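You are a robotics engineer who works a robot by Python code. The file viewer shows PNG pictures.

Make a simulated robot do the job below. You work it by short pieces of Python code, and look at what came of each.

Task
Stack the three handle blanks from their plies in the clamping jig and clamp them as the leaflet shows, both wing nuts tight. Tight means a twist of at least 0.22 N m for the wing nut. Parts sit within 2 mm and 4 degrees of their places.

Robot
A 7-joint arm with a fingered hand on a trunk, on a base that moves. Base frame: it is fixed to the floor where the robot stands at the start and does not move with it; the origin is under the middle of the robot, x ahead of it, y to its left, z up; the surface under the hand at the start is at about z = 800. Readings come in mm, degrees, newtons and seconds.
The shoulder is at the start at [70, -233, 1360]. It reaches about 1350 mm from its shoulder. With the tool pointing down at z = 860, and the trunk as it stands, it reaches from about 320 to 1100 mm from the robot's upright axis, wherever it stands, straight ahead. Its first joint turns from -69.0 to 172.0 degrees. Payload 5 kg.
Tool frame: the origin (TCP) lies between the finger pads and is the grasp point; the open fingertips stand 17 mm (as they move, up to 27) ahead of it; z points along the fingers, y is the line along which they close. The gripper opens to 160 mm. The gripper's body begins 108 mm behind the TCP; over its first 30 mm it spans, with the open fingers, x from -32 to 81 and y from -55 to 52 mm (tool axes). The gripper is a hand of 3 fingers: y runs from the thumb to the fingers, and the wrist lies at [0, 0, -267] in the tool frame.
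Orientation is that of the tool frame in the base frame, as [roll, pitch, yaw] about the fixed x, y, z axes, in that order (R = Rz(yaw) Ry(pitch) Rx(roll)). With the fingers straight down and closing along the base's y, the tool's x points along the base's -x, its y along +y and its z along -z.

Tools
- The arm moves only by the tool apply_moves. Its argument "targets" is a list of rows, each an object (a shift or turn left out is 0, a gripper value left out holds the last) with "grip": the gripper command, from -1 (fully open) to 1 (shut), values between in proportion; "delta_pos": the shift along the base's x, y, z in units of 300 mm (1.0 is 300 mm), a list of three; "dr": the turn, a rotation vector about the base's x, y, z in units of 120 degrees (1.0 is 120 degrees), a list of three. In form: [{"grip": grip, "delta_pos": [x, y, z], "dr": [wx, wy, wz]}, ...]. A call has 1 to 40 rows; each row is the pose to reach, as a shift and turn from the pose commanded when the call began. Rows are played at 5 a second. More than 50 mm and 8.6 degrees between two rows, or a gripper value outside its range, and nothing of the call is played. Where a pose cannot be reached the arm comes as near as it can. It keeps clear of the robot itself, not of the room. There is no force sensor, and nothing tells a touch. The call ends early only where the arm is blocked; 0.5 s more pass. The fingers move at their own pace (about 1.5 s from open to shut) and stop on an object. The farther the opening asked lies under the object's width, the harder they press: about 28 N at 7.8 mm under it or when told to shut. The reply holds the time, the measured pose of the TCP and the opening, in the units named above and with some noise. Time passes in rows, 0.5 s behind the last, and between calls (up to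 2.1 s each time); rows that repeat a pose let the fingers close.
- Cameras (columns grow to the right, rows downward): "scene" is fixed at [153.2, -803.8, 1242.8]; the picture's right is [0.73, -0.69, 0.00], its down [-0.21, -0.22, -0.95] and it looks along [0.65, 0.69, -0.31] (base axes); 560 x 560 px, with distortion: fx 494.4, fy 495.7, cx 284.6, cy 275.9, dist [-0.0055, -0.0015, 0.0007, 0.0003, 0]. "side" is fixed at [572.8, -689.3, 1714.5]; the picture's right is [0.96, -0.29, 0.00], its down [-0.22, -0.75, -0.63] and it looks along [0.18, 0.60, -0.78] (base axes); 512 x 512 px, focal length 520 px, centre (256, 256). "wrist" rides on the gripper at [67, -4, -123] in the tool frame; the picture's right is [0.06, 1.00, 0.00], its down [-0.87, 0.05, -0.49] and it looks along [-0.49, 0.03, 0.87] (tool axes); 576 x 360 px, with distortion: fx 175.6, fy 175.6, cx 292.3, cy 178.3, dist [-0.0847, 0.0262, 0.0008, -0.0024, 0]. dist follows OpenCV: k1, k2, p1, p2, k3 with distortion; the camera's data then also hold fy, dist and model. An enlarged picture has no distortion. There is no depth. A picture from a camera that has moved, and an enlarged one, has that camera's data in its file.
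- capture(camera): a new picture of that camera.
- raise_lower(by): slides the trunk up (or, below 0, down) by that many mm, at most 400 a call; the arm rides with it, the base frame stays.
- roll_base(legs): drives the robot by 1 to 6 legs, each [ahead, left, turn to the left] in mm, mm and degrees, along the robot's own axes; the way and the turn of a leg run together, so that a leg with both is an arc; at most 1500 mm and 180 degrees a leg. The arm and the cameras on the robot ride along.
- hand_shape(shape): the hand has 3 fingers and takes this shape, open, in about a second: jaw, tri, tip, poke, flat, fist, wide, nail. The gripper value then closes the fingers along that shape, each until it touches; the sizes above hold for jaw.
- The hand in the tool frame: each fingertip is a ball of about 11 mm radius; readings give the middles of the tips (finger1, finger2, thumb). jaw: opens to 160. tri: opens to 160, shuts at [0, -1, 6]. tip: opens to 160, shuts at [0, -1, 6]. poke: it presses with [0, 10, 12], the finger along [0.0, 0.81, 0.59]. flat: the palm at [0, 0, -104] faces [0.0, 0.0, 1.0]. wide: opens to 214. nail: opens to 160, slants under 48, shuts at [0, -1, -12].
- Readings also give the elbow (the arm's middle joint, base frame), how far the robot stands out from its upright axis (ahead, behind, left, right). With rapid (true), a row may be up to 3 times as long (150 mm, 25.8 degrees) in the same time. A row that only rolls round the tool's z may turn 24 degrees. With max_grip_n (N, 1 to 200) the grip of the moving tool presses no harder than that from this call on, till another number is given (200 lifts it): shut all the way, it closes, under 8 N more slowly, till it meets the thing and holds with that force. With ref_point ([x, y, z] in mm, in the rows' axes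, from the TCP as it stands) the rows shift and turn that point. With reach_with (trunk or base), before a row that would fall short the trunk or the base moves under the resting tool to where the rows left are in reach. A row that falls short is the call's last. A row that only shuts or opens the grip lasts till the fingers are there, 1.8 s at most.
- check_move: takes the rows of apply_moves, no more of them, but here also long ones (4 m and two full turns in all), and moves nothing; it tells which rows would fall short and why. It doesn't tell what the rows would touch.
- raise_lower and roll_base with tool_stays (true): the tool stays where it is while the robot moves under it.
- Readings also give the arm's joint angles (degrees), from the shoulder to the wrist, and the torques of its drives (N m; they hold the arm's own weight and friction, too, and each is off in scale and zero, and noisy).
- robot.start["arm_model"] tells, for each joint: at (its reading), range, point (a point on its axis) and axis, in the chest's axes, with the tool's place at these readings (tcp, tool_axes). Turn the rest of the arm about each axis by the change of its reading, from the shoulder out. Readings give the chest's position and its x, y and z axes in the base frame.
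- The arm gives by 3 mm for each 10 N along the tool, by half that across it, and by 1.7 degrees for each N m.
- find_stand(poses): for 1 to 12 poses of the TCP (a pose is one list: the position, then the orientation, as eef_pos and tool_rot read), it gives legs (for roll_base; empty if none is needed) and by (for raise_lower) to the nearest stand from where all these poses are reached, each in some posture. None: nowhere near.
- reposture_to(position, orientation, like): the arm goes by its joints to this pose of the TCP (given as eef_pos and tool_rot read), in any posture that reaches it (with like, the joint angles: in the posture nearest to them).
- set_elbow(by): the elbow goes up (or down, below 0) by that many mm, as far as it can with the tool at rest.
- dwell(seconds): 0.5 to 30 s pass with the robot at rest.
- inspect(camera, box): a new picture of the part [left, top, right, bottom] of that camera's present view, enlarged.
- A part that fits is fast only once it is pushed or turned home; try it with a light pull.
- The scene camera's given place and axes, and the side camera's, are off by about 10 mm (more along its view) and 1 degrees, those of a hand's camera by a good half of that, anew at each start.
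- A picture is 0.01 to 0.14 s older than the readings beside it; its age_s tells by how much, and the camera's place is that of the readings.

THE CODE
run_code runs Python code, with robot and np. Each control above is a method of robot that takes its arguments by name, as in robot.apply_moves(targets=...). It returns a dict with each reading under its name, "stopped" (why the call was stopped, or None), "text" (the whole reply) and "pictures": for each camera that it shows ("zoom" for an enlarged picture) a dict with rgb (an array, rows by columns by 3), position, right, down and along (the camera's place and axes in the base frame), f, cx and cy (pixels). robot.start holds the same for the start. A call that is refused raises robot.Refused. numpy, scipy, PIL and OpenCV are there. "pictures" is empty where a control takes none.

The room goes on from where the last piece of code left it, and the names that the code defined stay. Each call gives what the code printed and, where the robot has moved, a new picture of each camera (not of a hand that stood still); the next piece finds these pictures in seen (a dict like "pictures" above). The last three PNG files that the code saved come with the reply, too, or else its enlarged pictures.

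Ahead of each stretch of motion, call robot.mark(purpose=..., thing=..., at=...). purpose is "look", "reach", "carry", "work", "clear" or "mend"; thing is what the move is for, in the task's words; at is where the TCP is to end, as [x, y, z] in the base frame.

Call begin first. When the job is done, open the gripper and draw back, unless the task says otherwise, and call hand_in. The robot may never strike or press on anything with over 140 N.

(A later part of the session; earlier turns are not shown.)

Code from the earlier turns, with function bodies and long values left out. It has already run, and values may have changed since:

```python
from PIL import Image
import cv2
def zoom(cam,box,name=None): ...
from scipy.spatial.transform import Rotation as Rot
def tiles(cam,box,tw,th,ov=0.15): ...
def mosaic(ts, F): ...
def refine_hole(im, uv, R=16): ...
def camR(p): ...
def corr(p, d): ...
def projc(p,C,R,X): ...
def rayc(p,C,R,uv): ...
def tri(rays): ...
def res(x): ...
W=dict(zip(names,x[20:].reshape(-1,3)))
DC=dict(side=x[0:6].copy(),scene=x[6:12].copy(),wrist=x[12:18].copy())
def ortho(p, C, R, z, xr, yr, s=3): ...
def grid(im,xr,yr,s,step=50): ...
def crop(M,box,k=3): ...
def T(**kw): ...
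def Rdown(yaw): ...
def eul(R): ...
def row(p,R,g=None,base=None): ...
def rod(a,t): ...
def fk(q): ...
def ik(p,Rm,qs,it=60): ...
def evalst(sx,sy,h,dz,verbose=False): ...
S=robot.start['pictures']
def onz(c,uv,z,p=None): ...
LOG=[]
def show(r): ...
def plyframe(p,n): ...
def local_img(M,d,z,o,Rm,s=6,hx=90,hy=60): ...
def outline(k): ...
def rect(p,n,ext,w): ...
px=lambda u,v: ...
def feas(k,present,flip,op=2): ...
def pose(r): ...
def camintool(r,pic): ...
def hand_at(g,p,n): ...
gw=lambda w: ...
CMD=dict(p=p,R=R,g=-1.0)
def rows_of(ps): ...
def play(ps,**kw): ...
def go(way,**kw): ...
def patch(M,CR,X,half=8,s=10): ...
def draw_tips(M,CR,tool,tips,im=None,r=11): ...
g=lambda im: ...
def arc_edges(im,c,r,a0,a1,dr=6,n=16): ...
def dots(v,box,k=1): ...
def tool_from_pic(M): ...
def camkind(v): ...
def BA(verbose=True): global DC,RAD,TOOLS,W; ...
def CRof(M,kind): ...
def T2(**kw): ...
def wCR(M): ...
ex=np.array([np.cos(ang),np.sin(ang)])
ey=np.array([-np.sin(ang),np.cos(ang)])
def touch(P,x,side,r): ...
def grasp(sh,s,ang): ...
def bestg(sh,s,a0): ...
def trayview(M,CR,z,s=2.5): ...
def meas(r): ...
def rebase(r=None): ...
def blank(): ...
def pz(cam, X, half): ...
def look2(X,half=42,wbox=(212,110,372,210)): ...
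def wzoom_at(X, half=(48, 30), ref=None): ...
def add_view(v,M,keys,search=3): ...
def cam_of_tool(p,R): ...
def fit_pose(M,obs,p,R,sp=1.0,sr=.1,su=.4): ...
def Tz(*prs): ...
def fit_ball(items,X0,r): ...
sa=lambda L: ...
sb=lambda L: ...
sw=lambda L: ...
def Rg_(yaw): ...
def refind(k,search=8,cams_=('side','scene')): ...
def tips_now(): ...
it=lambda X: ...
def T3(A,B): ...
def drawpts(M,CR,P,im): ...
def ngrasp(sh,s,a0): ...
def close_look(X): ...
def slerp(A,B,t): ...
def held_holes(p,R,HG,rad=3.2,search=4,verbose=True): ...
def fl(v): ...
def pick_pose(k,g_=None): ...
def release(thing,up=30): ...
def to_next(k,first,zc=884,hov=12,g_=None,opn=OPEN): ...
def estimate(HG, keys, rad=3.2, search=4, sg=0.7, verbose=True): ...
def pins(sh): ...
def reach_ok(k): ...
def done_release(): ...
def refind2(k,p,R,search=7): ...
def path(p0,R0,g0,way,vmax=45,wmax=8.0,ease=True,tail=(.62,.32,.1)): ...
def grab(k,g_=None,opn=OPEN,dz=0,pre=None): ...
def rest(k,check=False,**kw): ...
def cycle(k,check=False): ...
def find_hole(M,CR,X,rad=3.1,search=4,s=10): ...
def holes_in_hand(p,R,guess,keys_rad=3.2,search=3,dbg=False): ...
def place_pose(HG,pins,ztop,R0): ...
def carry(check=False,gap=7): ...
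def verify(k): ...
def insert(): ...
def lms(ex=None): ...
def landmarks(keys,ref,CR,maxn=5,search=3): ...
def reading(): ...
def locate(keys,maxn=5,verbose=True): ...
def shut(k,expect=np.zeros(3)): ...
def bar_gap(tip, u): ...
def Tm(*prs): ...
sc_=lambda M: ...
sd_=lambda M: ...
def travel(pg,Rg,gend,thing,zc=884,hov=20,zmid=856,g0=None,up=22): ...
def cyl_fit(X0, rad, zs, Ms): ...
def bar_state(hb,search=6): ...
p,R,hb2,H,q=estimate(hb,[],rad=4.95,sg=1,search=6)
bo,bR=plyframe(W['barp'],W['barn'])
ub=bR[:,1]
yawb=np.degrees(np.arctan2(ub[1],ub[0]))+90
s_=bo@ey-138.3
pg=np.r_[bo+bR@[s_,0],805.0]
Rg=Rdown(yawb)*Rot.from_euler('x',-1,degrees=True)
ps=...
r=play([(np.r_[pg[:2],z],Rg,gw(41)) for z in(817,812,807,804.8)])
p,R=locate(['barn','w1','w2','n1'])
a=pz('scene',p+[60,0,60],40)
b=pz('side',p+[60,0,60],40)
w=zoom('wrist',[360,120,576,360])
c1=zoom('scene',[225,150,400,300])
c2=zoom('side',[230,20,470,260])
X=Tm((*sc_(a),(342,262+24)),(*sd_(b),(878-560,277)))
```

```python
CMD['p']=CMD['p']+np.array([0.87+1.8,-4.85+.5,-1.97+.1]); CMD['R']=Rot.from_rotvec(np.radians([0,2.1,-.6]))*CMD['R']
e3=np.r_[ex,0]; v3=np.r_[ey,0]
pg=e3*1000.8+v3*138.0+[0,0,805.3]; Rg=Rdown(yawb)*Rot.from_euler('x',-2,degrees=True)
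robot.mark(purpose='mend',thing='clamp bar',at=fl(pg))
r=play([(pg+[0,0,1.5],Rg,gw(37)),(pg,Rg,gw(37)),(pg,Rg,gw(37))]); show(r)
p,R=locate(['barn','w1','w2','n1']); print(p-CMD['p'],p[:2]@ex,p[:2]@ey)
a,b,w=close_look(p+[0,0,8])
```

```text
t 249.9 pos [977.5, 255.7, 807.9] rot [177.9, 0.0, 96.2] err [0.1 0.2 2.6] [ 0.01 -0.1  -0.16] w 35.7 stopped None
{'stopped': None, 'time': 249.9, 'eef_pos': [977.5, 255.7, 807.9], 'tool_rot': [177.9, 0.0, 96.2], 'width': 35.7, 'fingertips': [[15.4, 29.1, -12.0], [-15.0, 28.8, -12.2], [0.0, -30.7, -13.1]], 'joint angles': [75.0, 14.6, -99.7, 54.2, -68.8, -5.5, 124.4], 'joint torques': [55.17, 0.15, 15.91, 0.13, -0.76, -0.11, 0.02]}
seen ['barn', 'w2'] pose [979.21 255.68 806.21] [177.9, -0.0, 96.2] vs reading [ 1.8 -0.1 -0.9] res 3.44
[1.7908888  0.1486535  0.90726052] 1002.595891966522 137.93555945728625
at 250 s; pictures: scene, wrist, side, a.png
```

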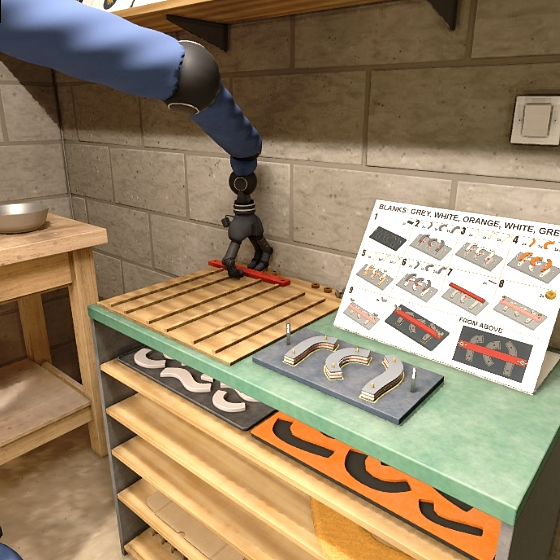

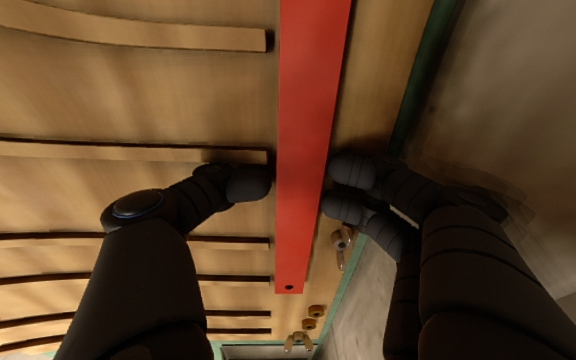

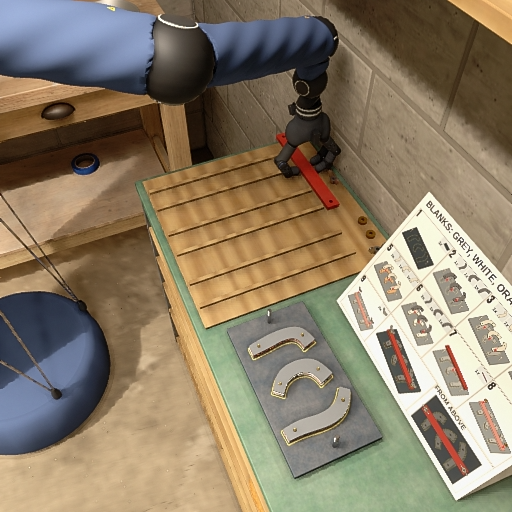

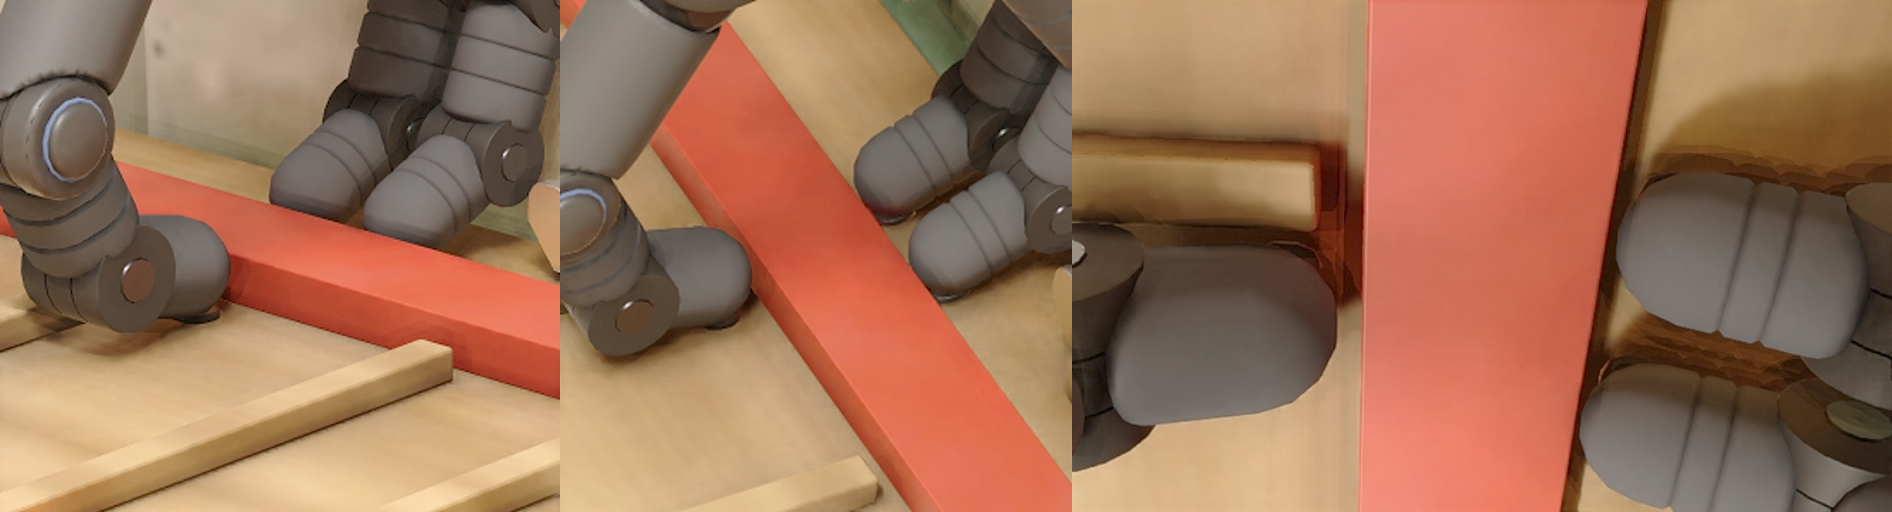

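```python
pc=pg+[0,0,-1.2]
robot.mark(purpose='reach',thing='clamp bar',at=fl(pc))
r=play([(pc,Rg,gw(36)),(pc,Rg,1.0)],max_grip_n=28); show(r)
p,R=locate(['w1','w2','n1'])
HB=R.inv().apply(np.array([W['barp'],W['barn']])-3*e3-p)
p,R,HB,H,q=estimate(HB,[],rad=4.95,sg=1); print(H.round(1),HB.round(1))
robot.mark(purpose='carry',thing='clamp bar',at=[767,-292,828])
r=play([(pc+[0,0,6]-e3*.3,Rg,1.0),(pc+[0,0,14]-e3,Rg,1.0)]); show(r)
p,R,hb,H,q=estimate(HB,[],rad=4.95,sg=5,search=7); print(H.round(1),hb.round(1))
a=pz('scene',p+[0,0,0],55);b=pz('side',p+[0,0,0],55)
Image.fromarray(np.hstack([a['rgb'][24:536],b['rgb']])).save('a.png')
```

```text
t 251.4 pos [977.5, 256.1, 805.4] rot [178.2, -0.1, 96.3] err [0.1 0.6 1.3] [ 0.08  0.21 -0.06] w 27.5 stopped None
{'stopped': None, 'time': 251.4, 'eef_pos': [977.5, 256.1, 805.4], 'tool_rot': [178.2, -0.1, 96.3], 'width': 27.5, 'fingertips': [[15.0, 23.5, -12.3], [-15.4, 23.2, -11.5], [-0.5, -25.7, -14.6]], 'joint angles': [74.9, 14.3, -99.7, 53.7, -68.9, -5.2, 124.1], 'joint torques': [56.46, 2.33, 15.75, -1.53, 0.2, -0.54, 0.14]}
seen ['w2'] pose [977.5  256.14 804.96] [178.2, -0.1, 96.3] vs reading [ 1.   0.5 -0.7] res 0.04
est: landmarks 0 holes [['side', 'scene'], ['wrist', 'side', 'scene']] slip [[0.2, -2.1, -0.1], [0.1, -0.7, -0.1]] vs reading [ 0.5  0.7 -0.7] worst 1.4
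[[960.1 394.6 819.7]
 [991.4 125.4 819.8]] [[ 139.3   -1.2  -14.5]
 [-131.7    0.5  -15. ]]
t 252.3 pos [977.6, 255.3, 818.5] rot [177.9, 0.0, 96.4] err [ 1.2 -0.1  0.4] [ 0.01 -0.1   0.04] w 26.4 stopped None
{'stopped': None, 'time': 252.3, 'eef_pos': [977.6, 255.3, 818.5], 'tool_rot': [177.9, 0.0, 96.4], 'width': 26.4, 'fingertips': [[15.0, 23.5, -12.3], [-15.4, 23.2, -11.5], [0.1, -26.3, -13.9]], 'joint angles': [75.5, 15.1, -99.1, 55.4, -69.6, -5.9, 125.0], 'joint torques': [60.36, 0.82, 18.52, 0.3, -0.24, -0.48, 0.1]}
est: landmarks 0 holes [['side', 'scene'], ['wrist', 'side', 'scene']] slip [[0.4, 0.7, 0.8], [0.5, -0.2, -0.2]] vs reading [-0.1  0.5 -0.4] worst 0.6
[[960.7 394.5 831.2]
 [991.6 125.3 832.7]] [[ 139.8   -0.5  -13.7]
 [-131.2    0.3  -15.2]]
at 252 s; pictures: scene, wrist, side, a.png
```

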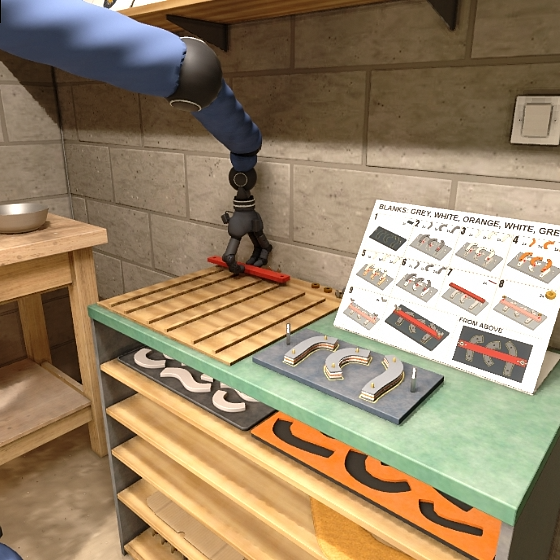

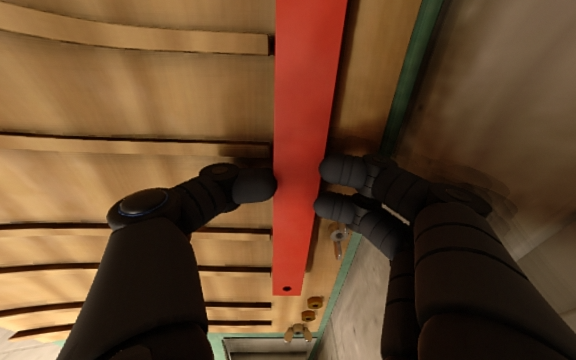

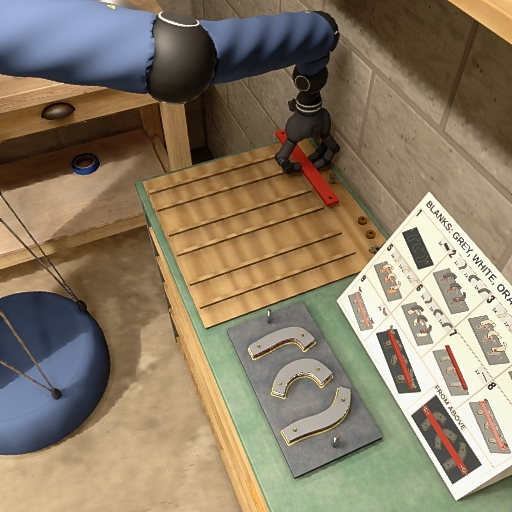

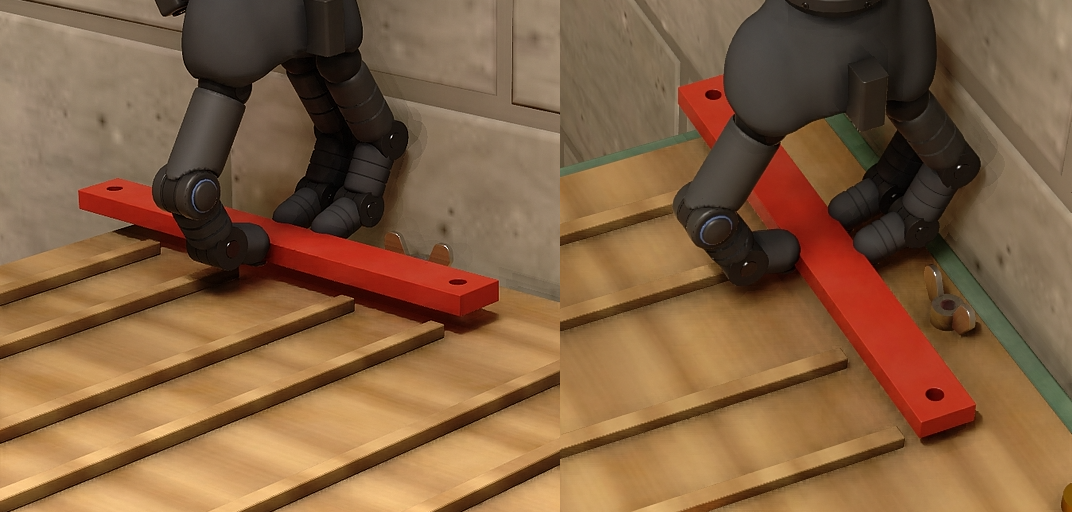

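```python
ZS=858.3; studs=[W['sL'],W['sR']]
CMD.update(p=p,R=R); HB=hb
ph,Rh=place_pose(HB,studs,ZS+12+8,R); ph=ph+[0,1,0]; print(ph,eul(Rh))
way=[(p+[-6,0,20],R,1.0),(np.array([925,205,868.]),slerp(R,Rh,.2),1.0),(np.array([825,10,886.]),slerp(R,Rh,.7),1.0),(np.r_[ph[:2]+[2,40],886],Rh,1.0),(np.r_[ph[:2],878],Rh,1.0),(ph,Rh,1.0)]
ps=go(way,vmax=38,tail=(.7,.45,.25,.12,.04)); print(len(ps))
r=play(ps); show(r)
p,R,hb,H,q=estimate(HB,[],rad=4.95,sg=5,search=7); print((H-studs).round(1),hb.round(1))
a=pz('scene',p+[0,0,0],85);b=pz('side',p+[0,0,0],85)
Image.fromarray(np.hstack([a['rgb'][24:536],b['rgb']])).save('a.png')
```

```text
[ 768.44125284 -291.19134064  863.84577867] [177.92281403  -0.32887061  96.79514773]
21
t 256.9 pos [767.8, -289.1, 865.4] rot [178.0, -0.3, 96.6] err [-0.6  2.1  1.6] [-0.04  0.07 -0.19] w 26.0 stopped None
{'stopped': None, 'time': 256.9, 'eef_pos': [767.8, -289.1, 865.4], 'tool_rot': [178.0, -0.3, 96.6], 'width': 26.0, 'fingertips': [[15.0, 23.5, -12.3], [-15.4, 23.2, -11.5], [-0.3, -24.9, -14.1]], 'joint angles': [76.0, 65.7, -99.2, 83.2, -65.3, -3.6, 101.3], 'joint torques': [37.78, 11.34, 21.09, -0.58, -0.12, -0.29, 0.22]}
est: landmarks 0 holes [['side', 'scene'], ['wrist', 'side', 'scene']] slip [[-0.9, -0.2, 1.0], [-0.8, -0.1, 0.3]] vs reading [-0.9 -0.2 -0.8] worst 1.2
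[[-1.7  1.8 19.5]
 [-2.3  1.9 20.2]] [[ 138.9   -0.7  -12.7]
 [-132.     0.2  -14.9]]
at 257 s; pictures: scene, wrist, side, a.png
```

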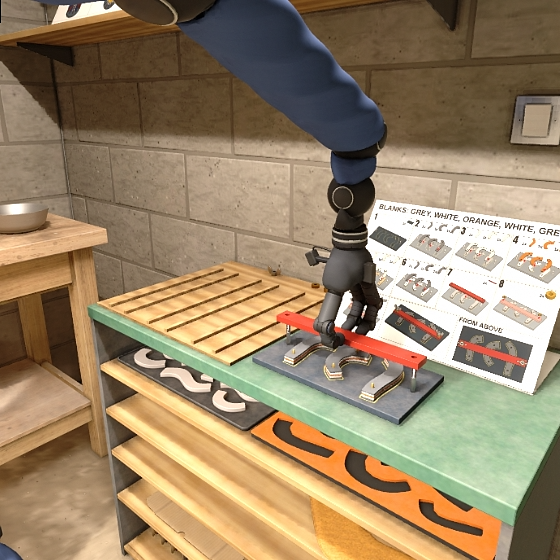

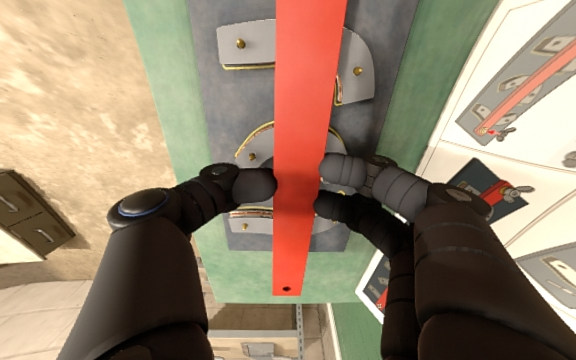

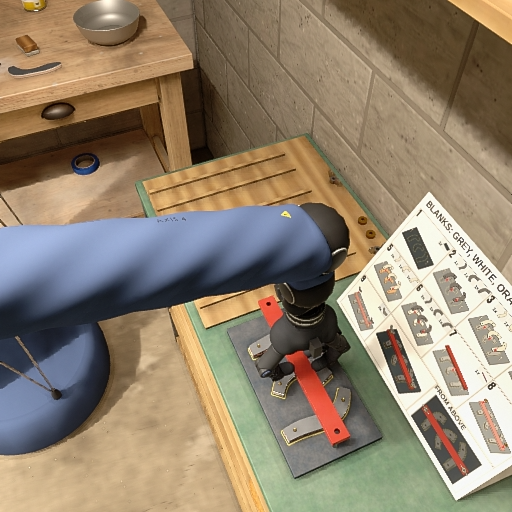

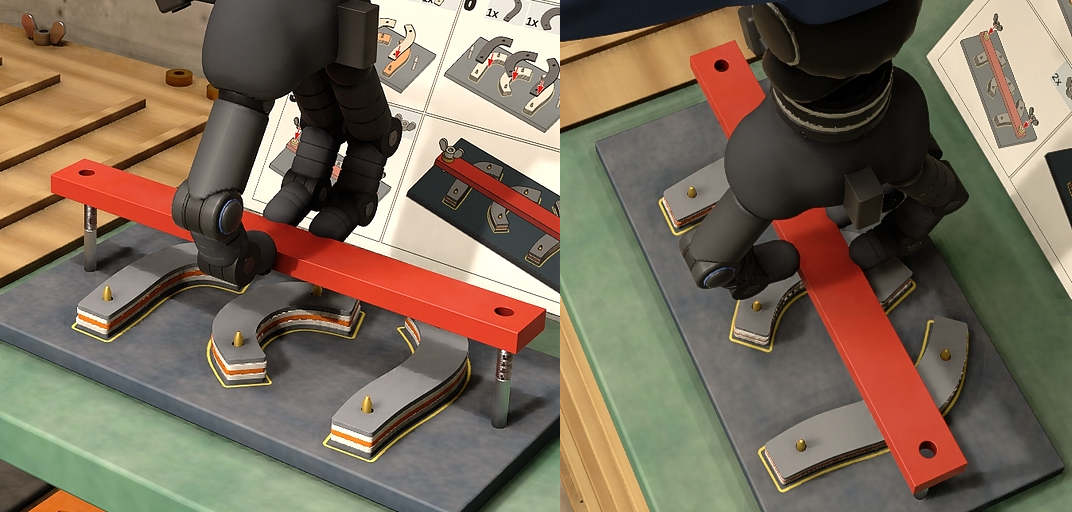

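```python
CMD.update(p=p,R=R); HB=hb
ph,Rh=place_pose(HB,studs,ZS+12+2.2,R)
r=play([(ph+[0,0,3],Rh,1.0),(ph+[0,0,.6],Rh,1.0),(ph,Rh,1.0)])
p,R,hb,H,q=estimate(HB,[],rad=4.95,sg=3,search=4); e=H-studs; print(e.round(1),hb.round(1))
if np.abs(e[:,:2]).max()<1.5:
    CMD.update(p=p,R=R); HB=hb
    pd,Rd=place_pose(HB,studs,828.7+12+4.5,R); z0=p[2]
    r=play([(np.r_[pd[:2],z],Rd,1.0) for z in(z0-2,z0-5,z0-10,z0-17,pd[2]+4,pd[2])]); show(r)
    p,R,_=reading(); print(p-pd)
a=pz('scene',p+[0,0,0],85);b=pz('side',p+[0,0,0],85)
Image.fromarray(np.hstack([a['rgb'][24:536],b['rgb']])).save('a.png')
```

```text
t 257.5 pos [768.8, -292.0, 860.1] rot [178.2, -0.4, 96.6] err [ 0.4 -0.7  1.4] [-0.11  0.16 -0.17] w 26.0 stopped None
est: landmarks 0 holes [['side', 'scene'], ['wrist', 'side', 'scene']] slip [[-0.5, -0.2, 0.1], [-0.4, 0.0, 0.2]] vs reading [-0.8 -0.3 -0.1] worst 1.0
[[-0.1 -1.3 14.4]
 [-0.4 -1.2 14.8]] [[ 138.4   -0.9  -12.5]
 [-132.4    0.2  -14.8]]
t 259.2 pos [770.4, -292.4, 833.0] rot [178.0, -0.5, 96.6] err [ 2.  -1.5  1.5] [ 0.04 -0.12 -0.12] w 26.0 stopped None
{'stopped': None, 'time': 259.2, 'eef_pos': [770.4, -292.4, 833.0], 'tool_rot': [178.0, -0.5, 96.6], 'width': 26.0, 'fingertips': [[15.0, 23.5, -12.3], [-15.4, 23.2, -11.5], [-0.3, -24.9, -14.1]], 'joint angles': [73.3, 64.3, -99.2, 80.5, -62.7, -3.6, 100.0], 'joint torques': [36.88, 13.12, 19.45, -0.95, -0.59, -0.31, -0.06]}
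[ 1.61189751 -1.21148545  0.62196102]
at 259 s; pictures: scene, wrist, side, a.png
```

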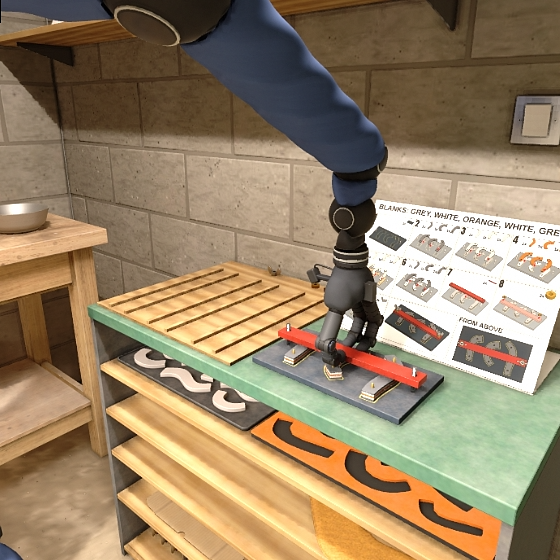

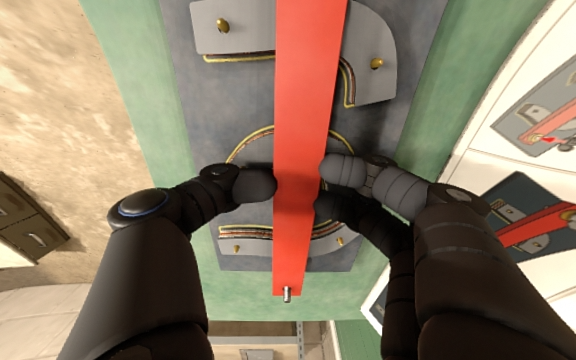

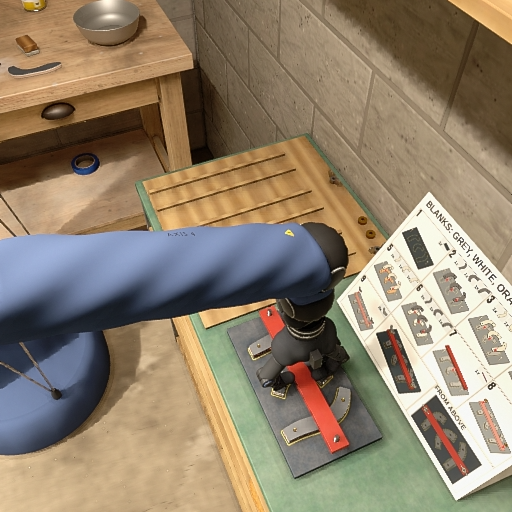

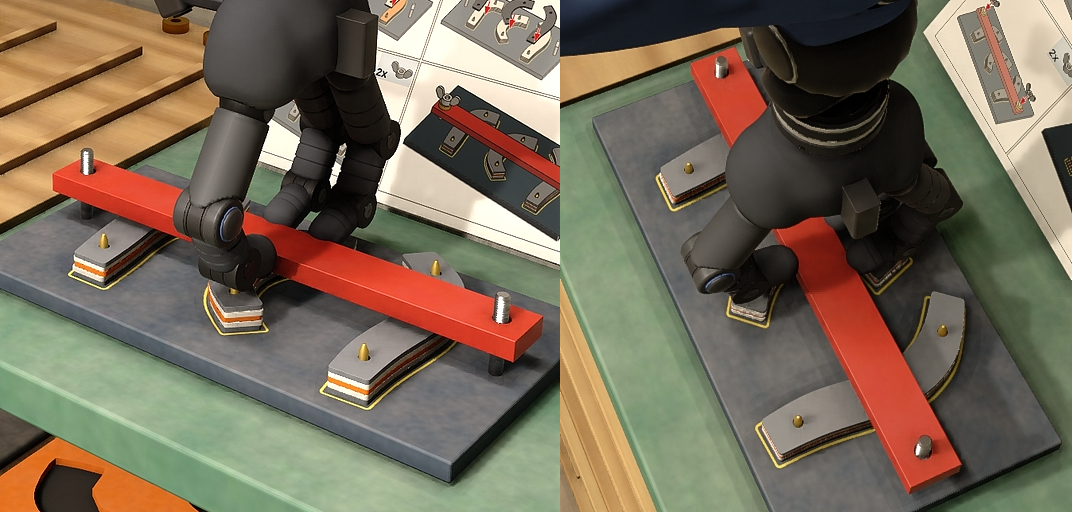

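```python
robot.mark(purpose='clear',thing='clamp bar',at=fl(CMD['p']+[0,0,30]))
r=play([(CMD['p'].copy(),CMD['R'],gw(38))])
CMD['p']=CMD['p']+[.5,-.3,.6]
def small_pose(X,yaw,z,yoff=1.5,pitch=0,roll=-1):
    R=Rdown(yaw)*Rot.from_euler('y',pitch,degrees=True)*Rot.from_euler('x',roll,degrees=True)
    o=R.apply([0,yoff,-9]); return np.r_[X[:2]-o[:2],z],R
pg,Rg=small_pose(W['w1'],186.8,805.2)
r=travel(pg,Rg,gw(28),'washer',zc=890,hov=20,up=26); show(r)
p,R=locate(['w1','w2','n1','n2']); print(p-CMD['p']); CMD.update(p=p,R=R)
a=pz('scene',np.array([767,-288,835.]),85);b=pz('side',np.array([767,-288,835.]),85)
Image.fromarray(np.hstack([a['rgb'][24:536],b['rgb']])).save('a.png')
```

```text
t 260.3 pos [771.1, -292.5, 832.2] rot [178.1, -0.4, 96.6] err [ 2.7 -1.6  0.7] [-0.07 -0.04 -0.12] w 36.8 stopped None
t 263.9 pos [1007.6, 46.0, 824.3] rot [178.8, -0.1, -172.9] err [ 2.   1.2 -0.9] [0.19 0.12 0.3 ] w 27.4 stopped None
{'stopped': None, 'time': 263.9, 'eef_pos': [1007.6, 46.0, 824.3], 'tool_rot': [178.8, -0.1, -172.9], 'width': 27.4, 'fingertips': [[14.8, 25.1, -11.0], [-15.0, 24.4, -11.9], [-0.1, -26.0, -13.1]], 'joint angles': [80.8, 23.8, -112.3, 50.1, -63.8, 10.2, 23.9], 'joint torques': [59.83, 1.99, 14.91, -3.92, -0.35, -0.31, 0.1]}
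seen ['w2'] pose [1008.01   45.48  824.23] [178.9, -0.1, -172.8] vs reading [-0.3 -0.4 -0.3] res 0.01
[ 2.41037597  0.67998315 -0.96759184]
at 264 s; pictures: scene, wrist, side, a.png
```

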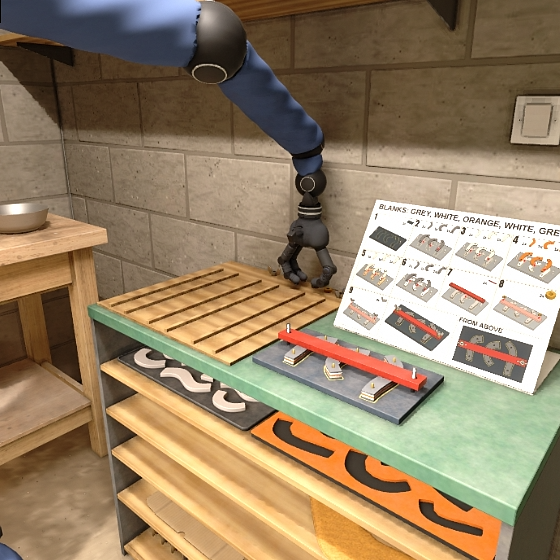

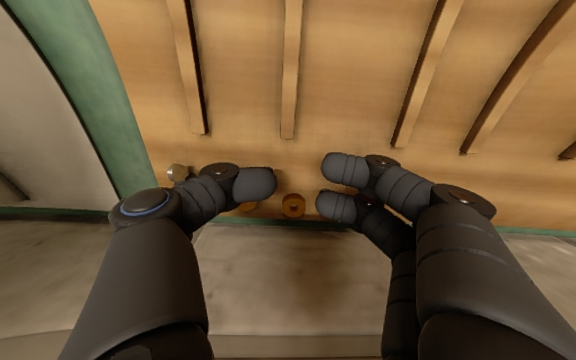

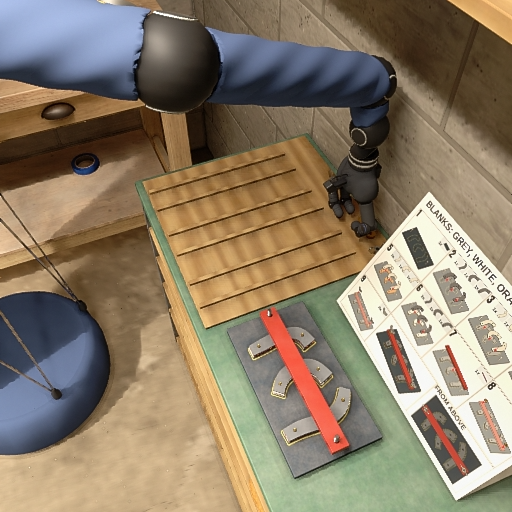

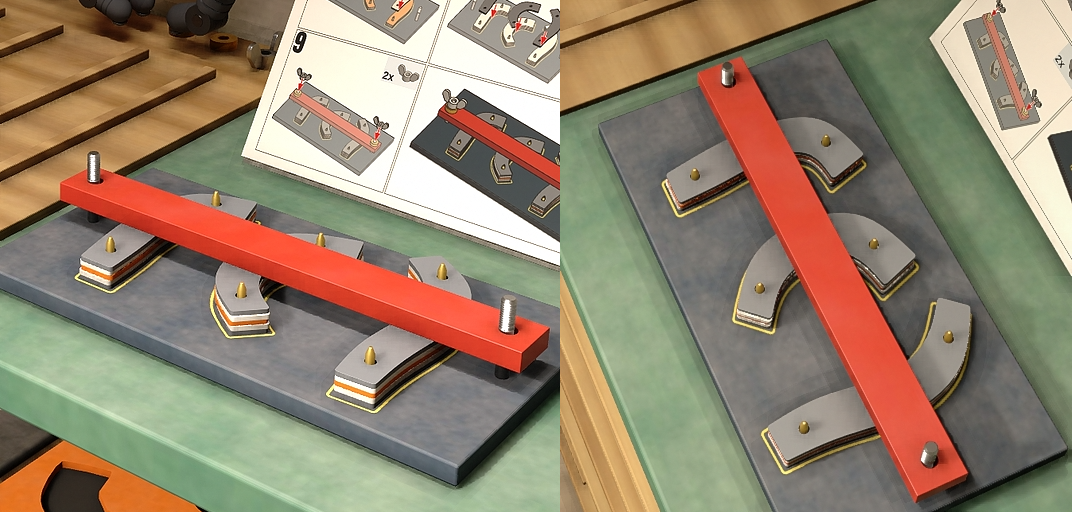

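```python
import inspect as _i
print(CMD, W)
close_look(np.array([1025,48,815]))
```

```text
{'p': array([1008.0071923 ,   45.47608817,  824.23240816]), 'R': Rotation.from_matrix(array([[-0.99220672, -0.12454836, -0.00367826],
                            [-0.12459531,  0.99203642,  0.01843207],
                            [ 0.00135328,  0.01874671, -0.99982335]])), 'g': 0.65} {'C1': array([ 727.72531426, -294.67211974,  836.14277412]), 'C2': array([ 804.26963039, -286.65451184,  836.1225269 ]), 'J1': array([ 712.58769673, -208.5464465 ,  836.09943487]), 'J2': array([ 800.66983349, -209.10484628,  836.12293283]), 'S1': array([ 725.27978113, -382.13209886,  836.16110388]), 'S2': array([ 825.07764359, -355.42632913,  836.10332455]), 'a1n': array([669.05139746, -85.74911064, 818.8       ]), 'a1p': array([642.23303108,  14.14378318, 818.8       ]), 'a2n': array([736.17958408, -78.41352302, 818.77087346]), 'a2p': array([709.36761894,  21.44270987, 818.76180954]), 'a3n': array([809.81744943, -63.06813347, 818.75118418]), 'a3p': array([810.5065749 ,  25.03522351, 818.76374534]), 'a4n': array([883.5777222 , -60.86460747, 818.74980175]), 'a4p': array([856.70246006,  38.99931705, 818.75202422]), 'a5n': array([949.87176968, -45.93484261, 818.75480513]), 'a5p': array([949.4312872 ,  42.22380984, 818.76221763]), 'b1n': array([637.21558041,  75.3680587 , 818.75619352]), 'b1p': array([629.5312443 , 151.93450713, 818.75881211]), 'b2n': array([715.23534305,  80.63653372, 818.74483936]), 'b2p': array([715.96292759, 168.80966935, 818.75317612]), 'b3n': array([791.54175441,  81.48859238, 818.76212784]), 'b3p': array([764.69161286, 181.33742652, 818.76051795]), 'b4n': array([865.1239804 ,  90.47874097, 818.75351189]), 'b4p': array([838.30762863, 190.25893299, 818.76206678]), 'b5n': array([936.52280672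, 113.8038172 , 818.8       ]), 'b5p': array([928.61310427, 190.41831989, 818.8       ]), 'barn': array([995.63893206, 125.52778827, 819.64302977]), 'barp': array([965.63994739, 394.84191663, 819.6       ]), 'c1n': array([621.13133647, 220.38950279, 818.76251495]), 'c1p': array([621.81841013, 308.61834916, 818.75908858]), 'c2n': array([692.49770986, 235.70386254, 818.75912299]), 'c2p': array([684.79701196, 312.2669738 , 818.75617608]), 'c3n': array([769.35719957, 248.80989791, 818.75816635]), 'c4n': array([844.74309877, 253.49151947, 818.76347057]), 'c4p': array([837.07795575, 330.2183477 , 818.75577106]), 'c5n': array([915.51774287, 257.07422648, 818.7623823 ]), 'c5p': array([916.21184143, 345.1850941 , 818.76213544]), 'n1': array([1030.83708221,  200.31964881,  818.61052025]), 'n2': array([1039.11208351,  -43.71336042,  818.14267378]), 'oC1': array([ 708.75321232, -302.92008047,  813.87100574]), 'oC2': array([ 729.29761409, -317.05802703,  813.87174467]), 'oC3': array([ 800.54194613, -316.17865689,  813.868692  ]), 'oC4': array([ 829.39973599, -301.93587147,  813.82949035]), 'oJ1': array([ 693.23235475, -200.27468608,  813.85001548]), 'oJ2': array([ 696.6580313 , -225.57728064,  813.84147347]), 'oJ3': array([ 795.57147057, -237.45030605,  813.86225547]), 'oS1': array([ 703.64534822, -373.73420414,  813.89289773]), 'oS2': array([ 708.78619016, -398.97780859,  813.86892982]), 'oS3': array([ 829.15667373, -326.76754796,  813.84015791]), 'sL': array([ 750.95      , -153.6       ,  858.26563669]), 'sR': array([ 783.7       , -422.6       ,  858.25486341]), 'w1': array([1005.43783534,   46.12935969,  815.83679645]), 'w2': array([1045.24048337,   51.03377919,  815.69993495]), 'c3p': array([761.6268616 , 325.4804562 , 818.75849003])}
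at 264 s; pictures: a.png
```

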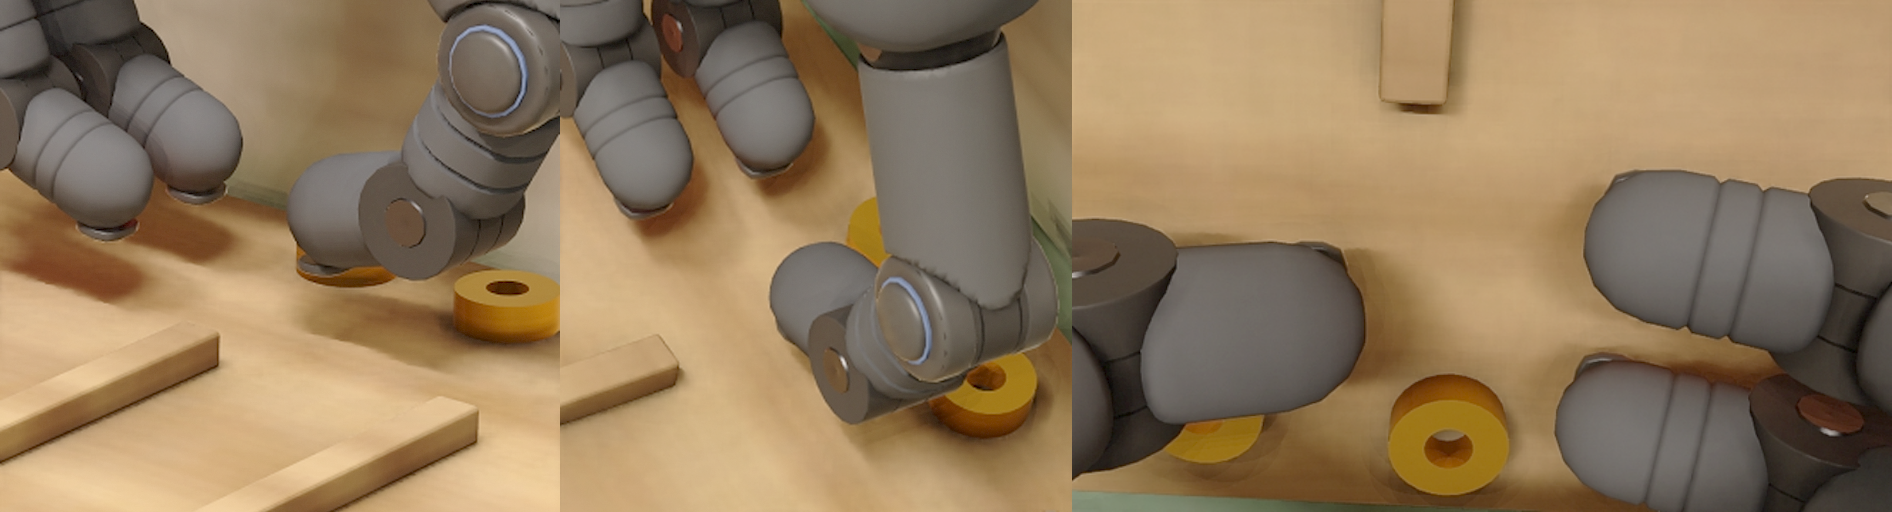

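```python
st=robot.start['pictures']
now={c:robot.capture(camera=c)['pictures'][c] for c in ('side','scene')}
ims=[]
for c in ('scene','side'):
    for src in (st,now):
        p=src[c]; uv=projc(S[c],*corr(S[c],DC[c]),np.array([1030,40,815.]))[0]
        l,t=int(uv[0]-60),int(uv[1]-60); l=max(l,0);t=max(t,0)
        im=Image.fromarray(p['rgb']).crop((l,t,l+120,t+120)).resize((480,480),Image.BICUBIC)
        from PIL import ImageDraw
        d=ImageDraw.Draw(im)
        for k in ('w1','w2','n1','n2'):
            q=projc(S[c],*corr(S[c],DC[c]),W[k])[0]; x,y=(q[0]-l+.5)*4,(q[1]-t+.5)*4
            d.ellipse([x-2,y-2,x+2,y+2],fill='blue'); d.text((x+4,y),k,fill='blue')
        ims.append(np.array(im))
Image.fromarray(np.hstack(ims)).save('a.png')
```

```text
at 264 s; pictures: a.png
```

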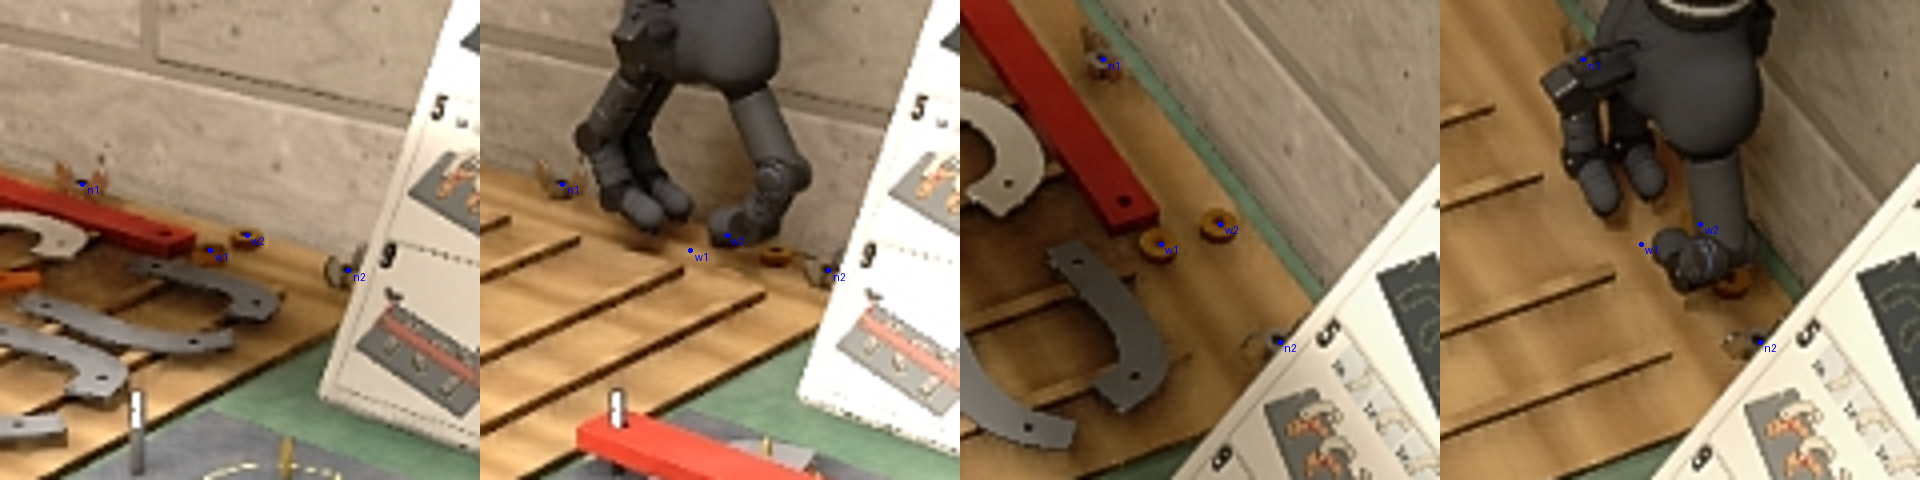

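```python
X=np.array([1043,-5,815.7])
a=pz('scene',X,22);b=pz('side',X,24)
p,R,ref=reading()
w=wzoom_at(np.array([1045,10,815.7]),half=(64,40),ref=ref)
Image.fromarray(g(np.hstack([a['rgb'][24:536],b['rgb'],cv2.resize(w['rgb'],(820,512))]))).save('a.png')
print(a['rgb'].shape,b['rgb'].shape,w['rgb'].shape)
```

```text
(560, 560, 3) (512, 512, 3) (358, 576, 3)
at 264 s; pictures: a.png
```

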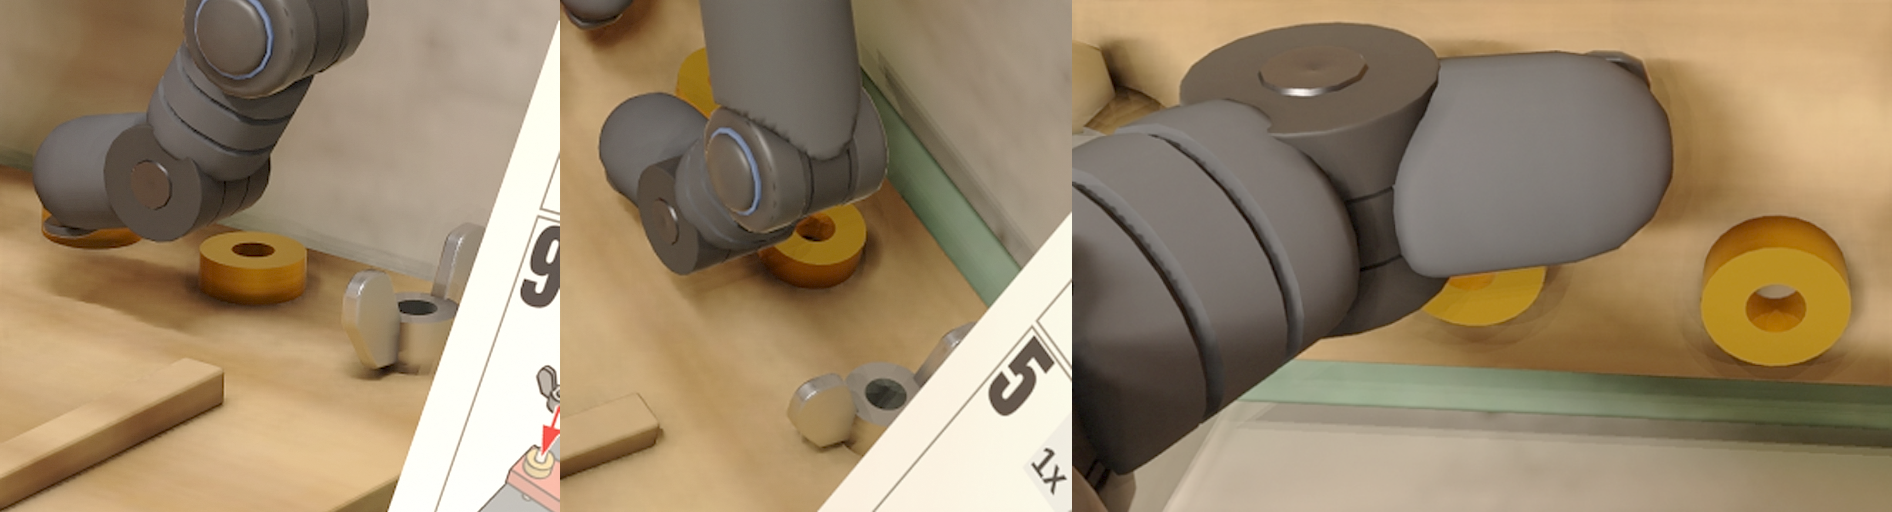

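```python
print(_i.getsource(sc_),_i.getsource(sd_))
def onz(M,CR,uv,z):
    d=rayc(M,*CR,np.array(uv,float)); d=np.ravel(d); return CR[0]+d*(z-CR[0][2])/d[2]
ca,cb=corr(a,DC['scene']),corr(b,DC['side'])
X1=Tm((a,ca,np.array([252.5,249+24.])),(b,cb,np.array([814-560,229.])))
print('w1',X1,onz(b,cb,[814-560,229],815.7))
Xn=Tm((a,ca,np.array([416,308+24.])),(b,cb,np.array([884-560,394.])))
print('n2',Xn)
for M,C in((a,ca),(b,cb)):
    h=find_hole(M,C,np.r_[onz(b,cb,[814-560,229],815.7)],rad=4.47,search=3); print(h)
    h=find_hole(M,C,np.r_[onz(b,cb,[884-560,394],818.6)],rad=4.45,search=3); print(h)
for X in (X1,W['w2'],Xn,W['n1']): print(X[:2]@ex[:2],X[:2]@ey[:2])
print(locate(['w2']))
print(LOG[-1]['text'])
blank()
```

```text
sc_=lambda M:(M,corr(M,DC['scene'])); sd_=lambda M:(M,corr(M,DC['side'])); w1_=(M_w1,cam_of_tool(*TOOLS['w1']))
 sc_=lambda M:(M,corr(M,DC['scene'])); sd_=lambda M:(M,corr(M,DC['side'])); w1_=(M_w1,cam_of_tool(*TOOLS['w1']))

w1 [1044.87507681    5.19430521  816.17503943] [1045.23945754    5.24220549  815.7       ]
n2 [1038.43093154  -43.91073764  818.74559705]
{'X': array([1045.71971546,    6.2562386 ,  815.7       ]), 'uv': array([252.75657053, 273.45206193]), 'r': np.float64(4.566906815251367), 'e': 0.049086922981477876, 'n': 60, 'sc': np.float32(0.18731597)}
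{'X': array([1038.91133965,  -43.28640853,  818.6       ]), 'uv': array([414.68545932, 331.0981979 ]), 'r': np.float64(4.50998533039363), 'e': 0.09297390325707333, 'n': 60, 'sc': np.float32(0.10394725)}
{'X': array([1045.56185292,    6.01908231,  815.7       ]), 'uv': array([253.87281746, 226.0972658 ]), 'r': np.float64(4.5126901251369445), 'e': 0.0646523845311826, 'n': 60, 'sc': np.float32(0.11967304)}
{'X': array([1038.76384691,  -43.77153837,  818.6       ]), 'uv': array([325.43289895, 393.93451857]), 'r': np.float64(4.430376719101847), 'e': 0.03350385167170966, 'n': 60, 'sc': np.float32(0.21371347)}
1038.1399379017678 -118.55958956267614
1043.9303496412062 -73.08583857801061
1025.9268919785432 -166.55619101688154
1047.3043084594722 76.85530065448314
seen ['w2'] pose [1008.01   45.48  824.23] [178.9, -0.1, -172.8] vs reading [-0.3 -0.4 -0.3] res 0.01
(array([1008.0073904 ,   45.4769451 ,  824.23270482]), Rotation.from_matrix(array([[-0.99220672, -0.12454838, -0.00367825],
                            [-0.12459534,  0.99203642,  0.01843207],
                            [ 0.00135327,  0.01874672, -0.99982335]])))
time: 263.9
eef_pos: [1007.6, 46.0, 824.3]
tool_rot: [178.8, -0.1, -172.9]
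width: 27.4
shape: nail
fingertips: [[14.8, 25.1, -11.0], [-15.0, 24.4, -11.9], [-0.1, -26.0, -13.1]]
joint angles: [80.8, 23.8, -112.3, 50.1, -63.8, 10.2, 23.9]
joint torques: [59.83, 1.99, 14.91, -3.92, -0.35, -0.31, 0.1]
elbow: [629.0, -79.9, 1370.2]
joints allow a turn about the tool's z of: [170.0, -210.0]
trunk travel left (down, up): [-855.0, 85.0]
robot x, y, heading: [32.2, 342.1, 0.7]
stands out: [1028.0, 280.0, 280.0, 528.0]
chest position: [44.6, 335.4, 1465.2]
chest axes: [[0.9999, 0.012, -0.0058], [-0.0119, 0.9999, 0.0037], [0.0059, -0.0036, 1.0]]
at 264 s; pictures: z.png
```

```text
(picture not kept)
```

```python
W['w1']=np.array([1045.6,6.1,815.7]); W['n2']=np.array([1038.8,-43.7,818.6])
Xc=CMD['p']+[0,0,55]
hA=pz('scene',Xc,45); hB=pz('side',Xc,48)
Image.fromarray(g(np.hstack([cv2.resize(hA['rgb'],(1120,1120),interpolation=cv2.INTER_CUBIC)[48:1072,80:1040],cv2.resize(hB['rgb'],(1024,1024),interpolation=cv2.INTER_CUBIC)[:,64:1024]]))).save('a.png')
pH,RH=CMD['p'].copy(),CMD['R']
```

```text
at 264 s; pictures: a.png
```

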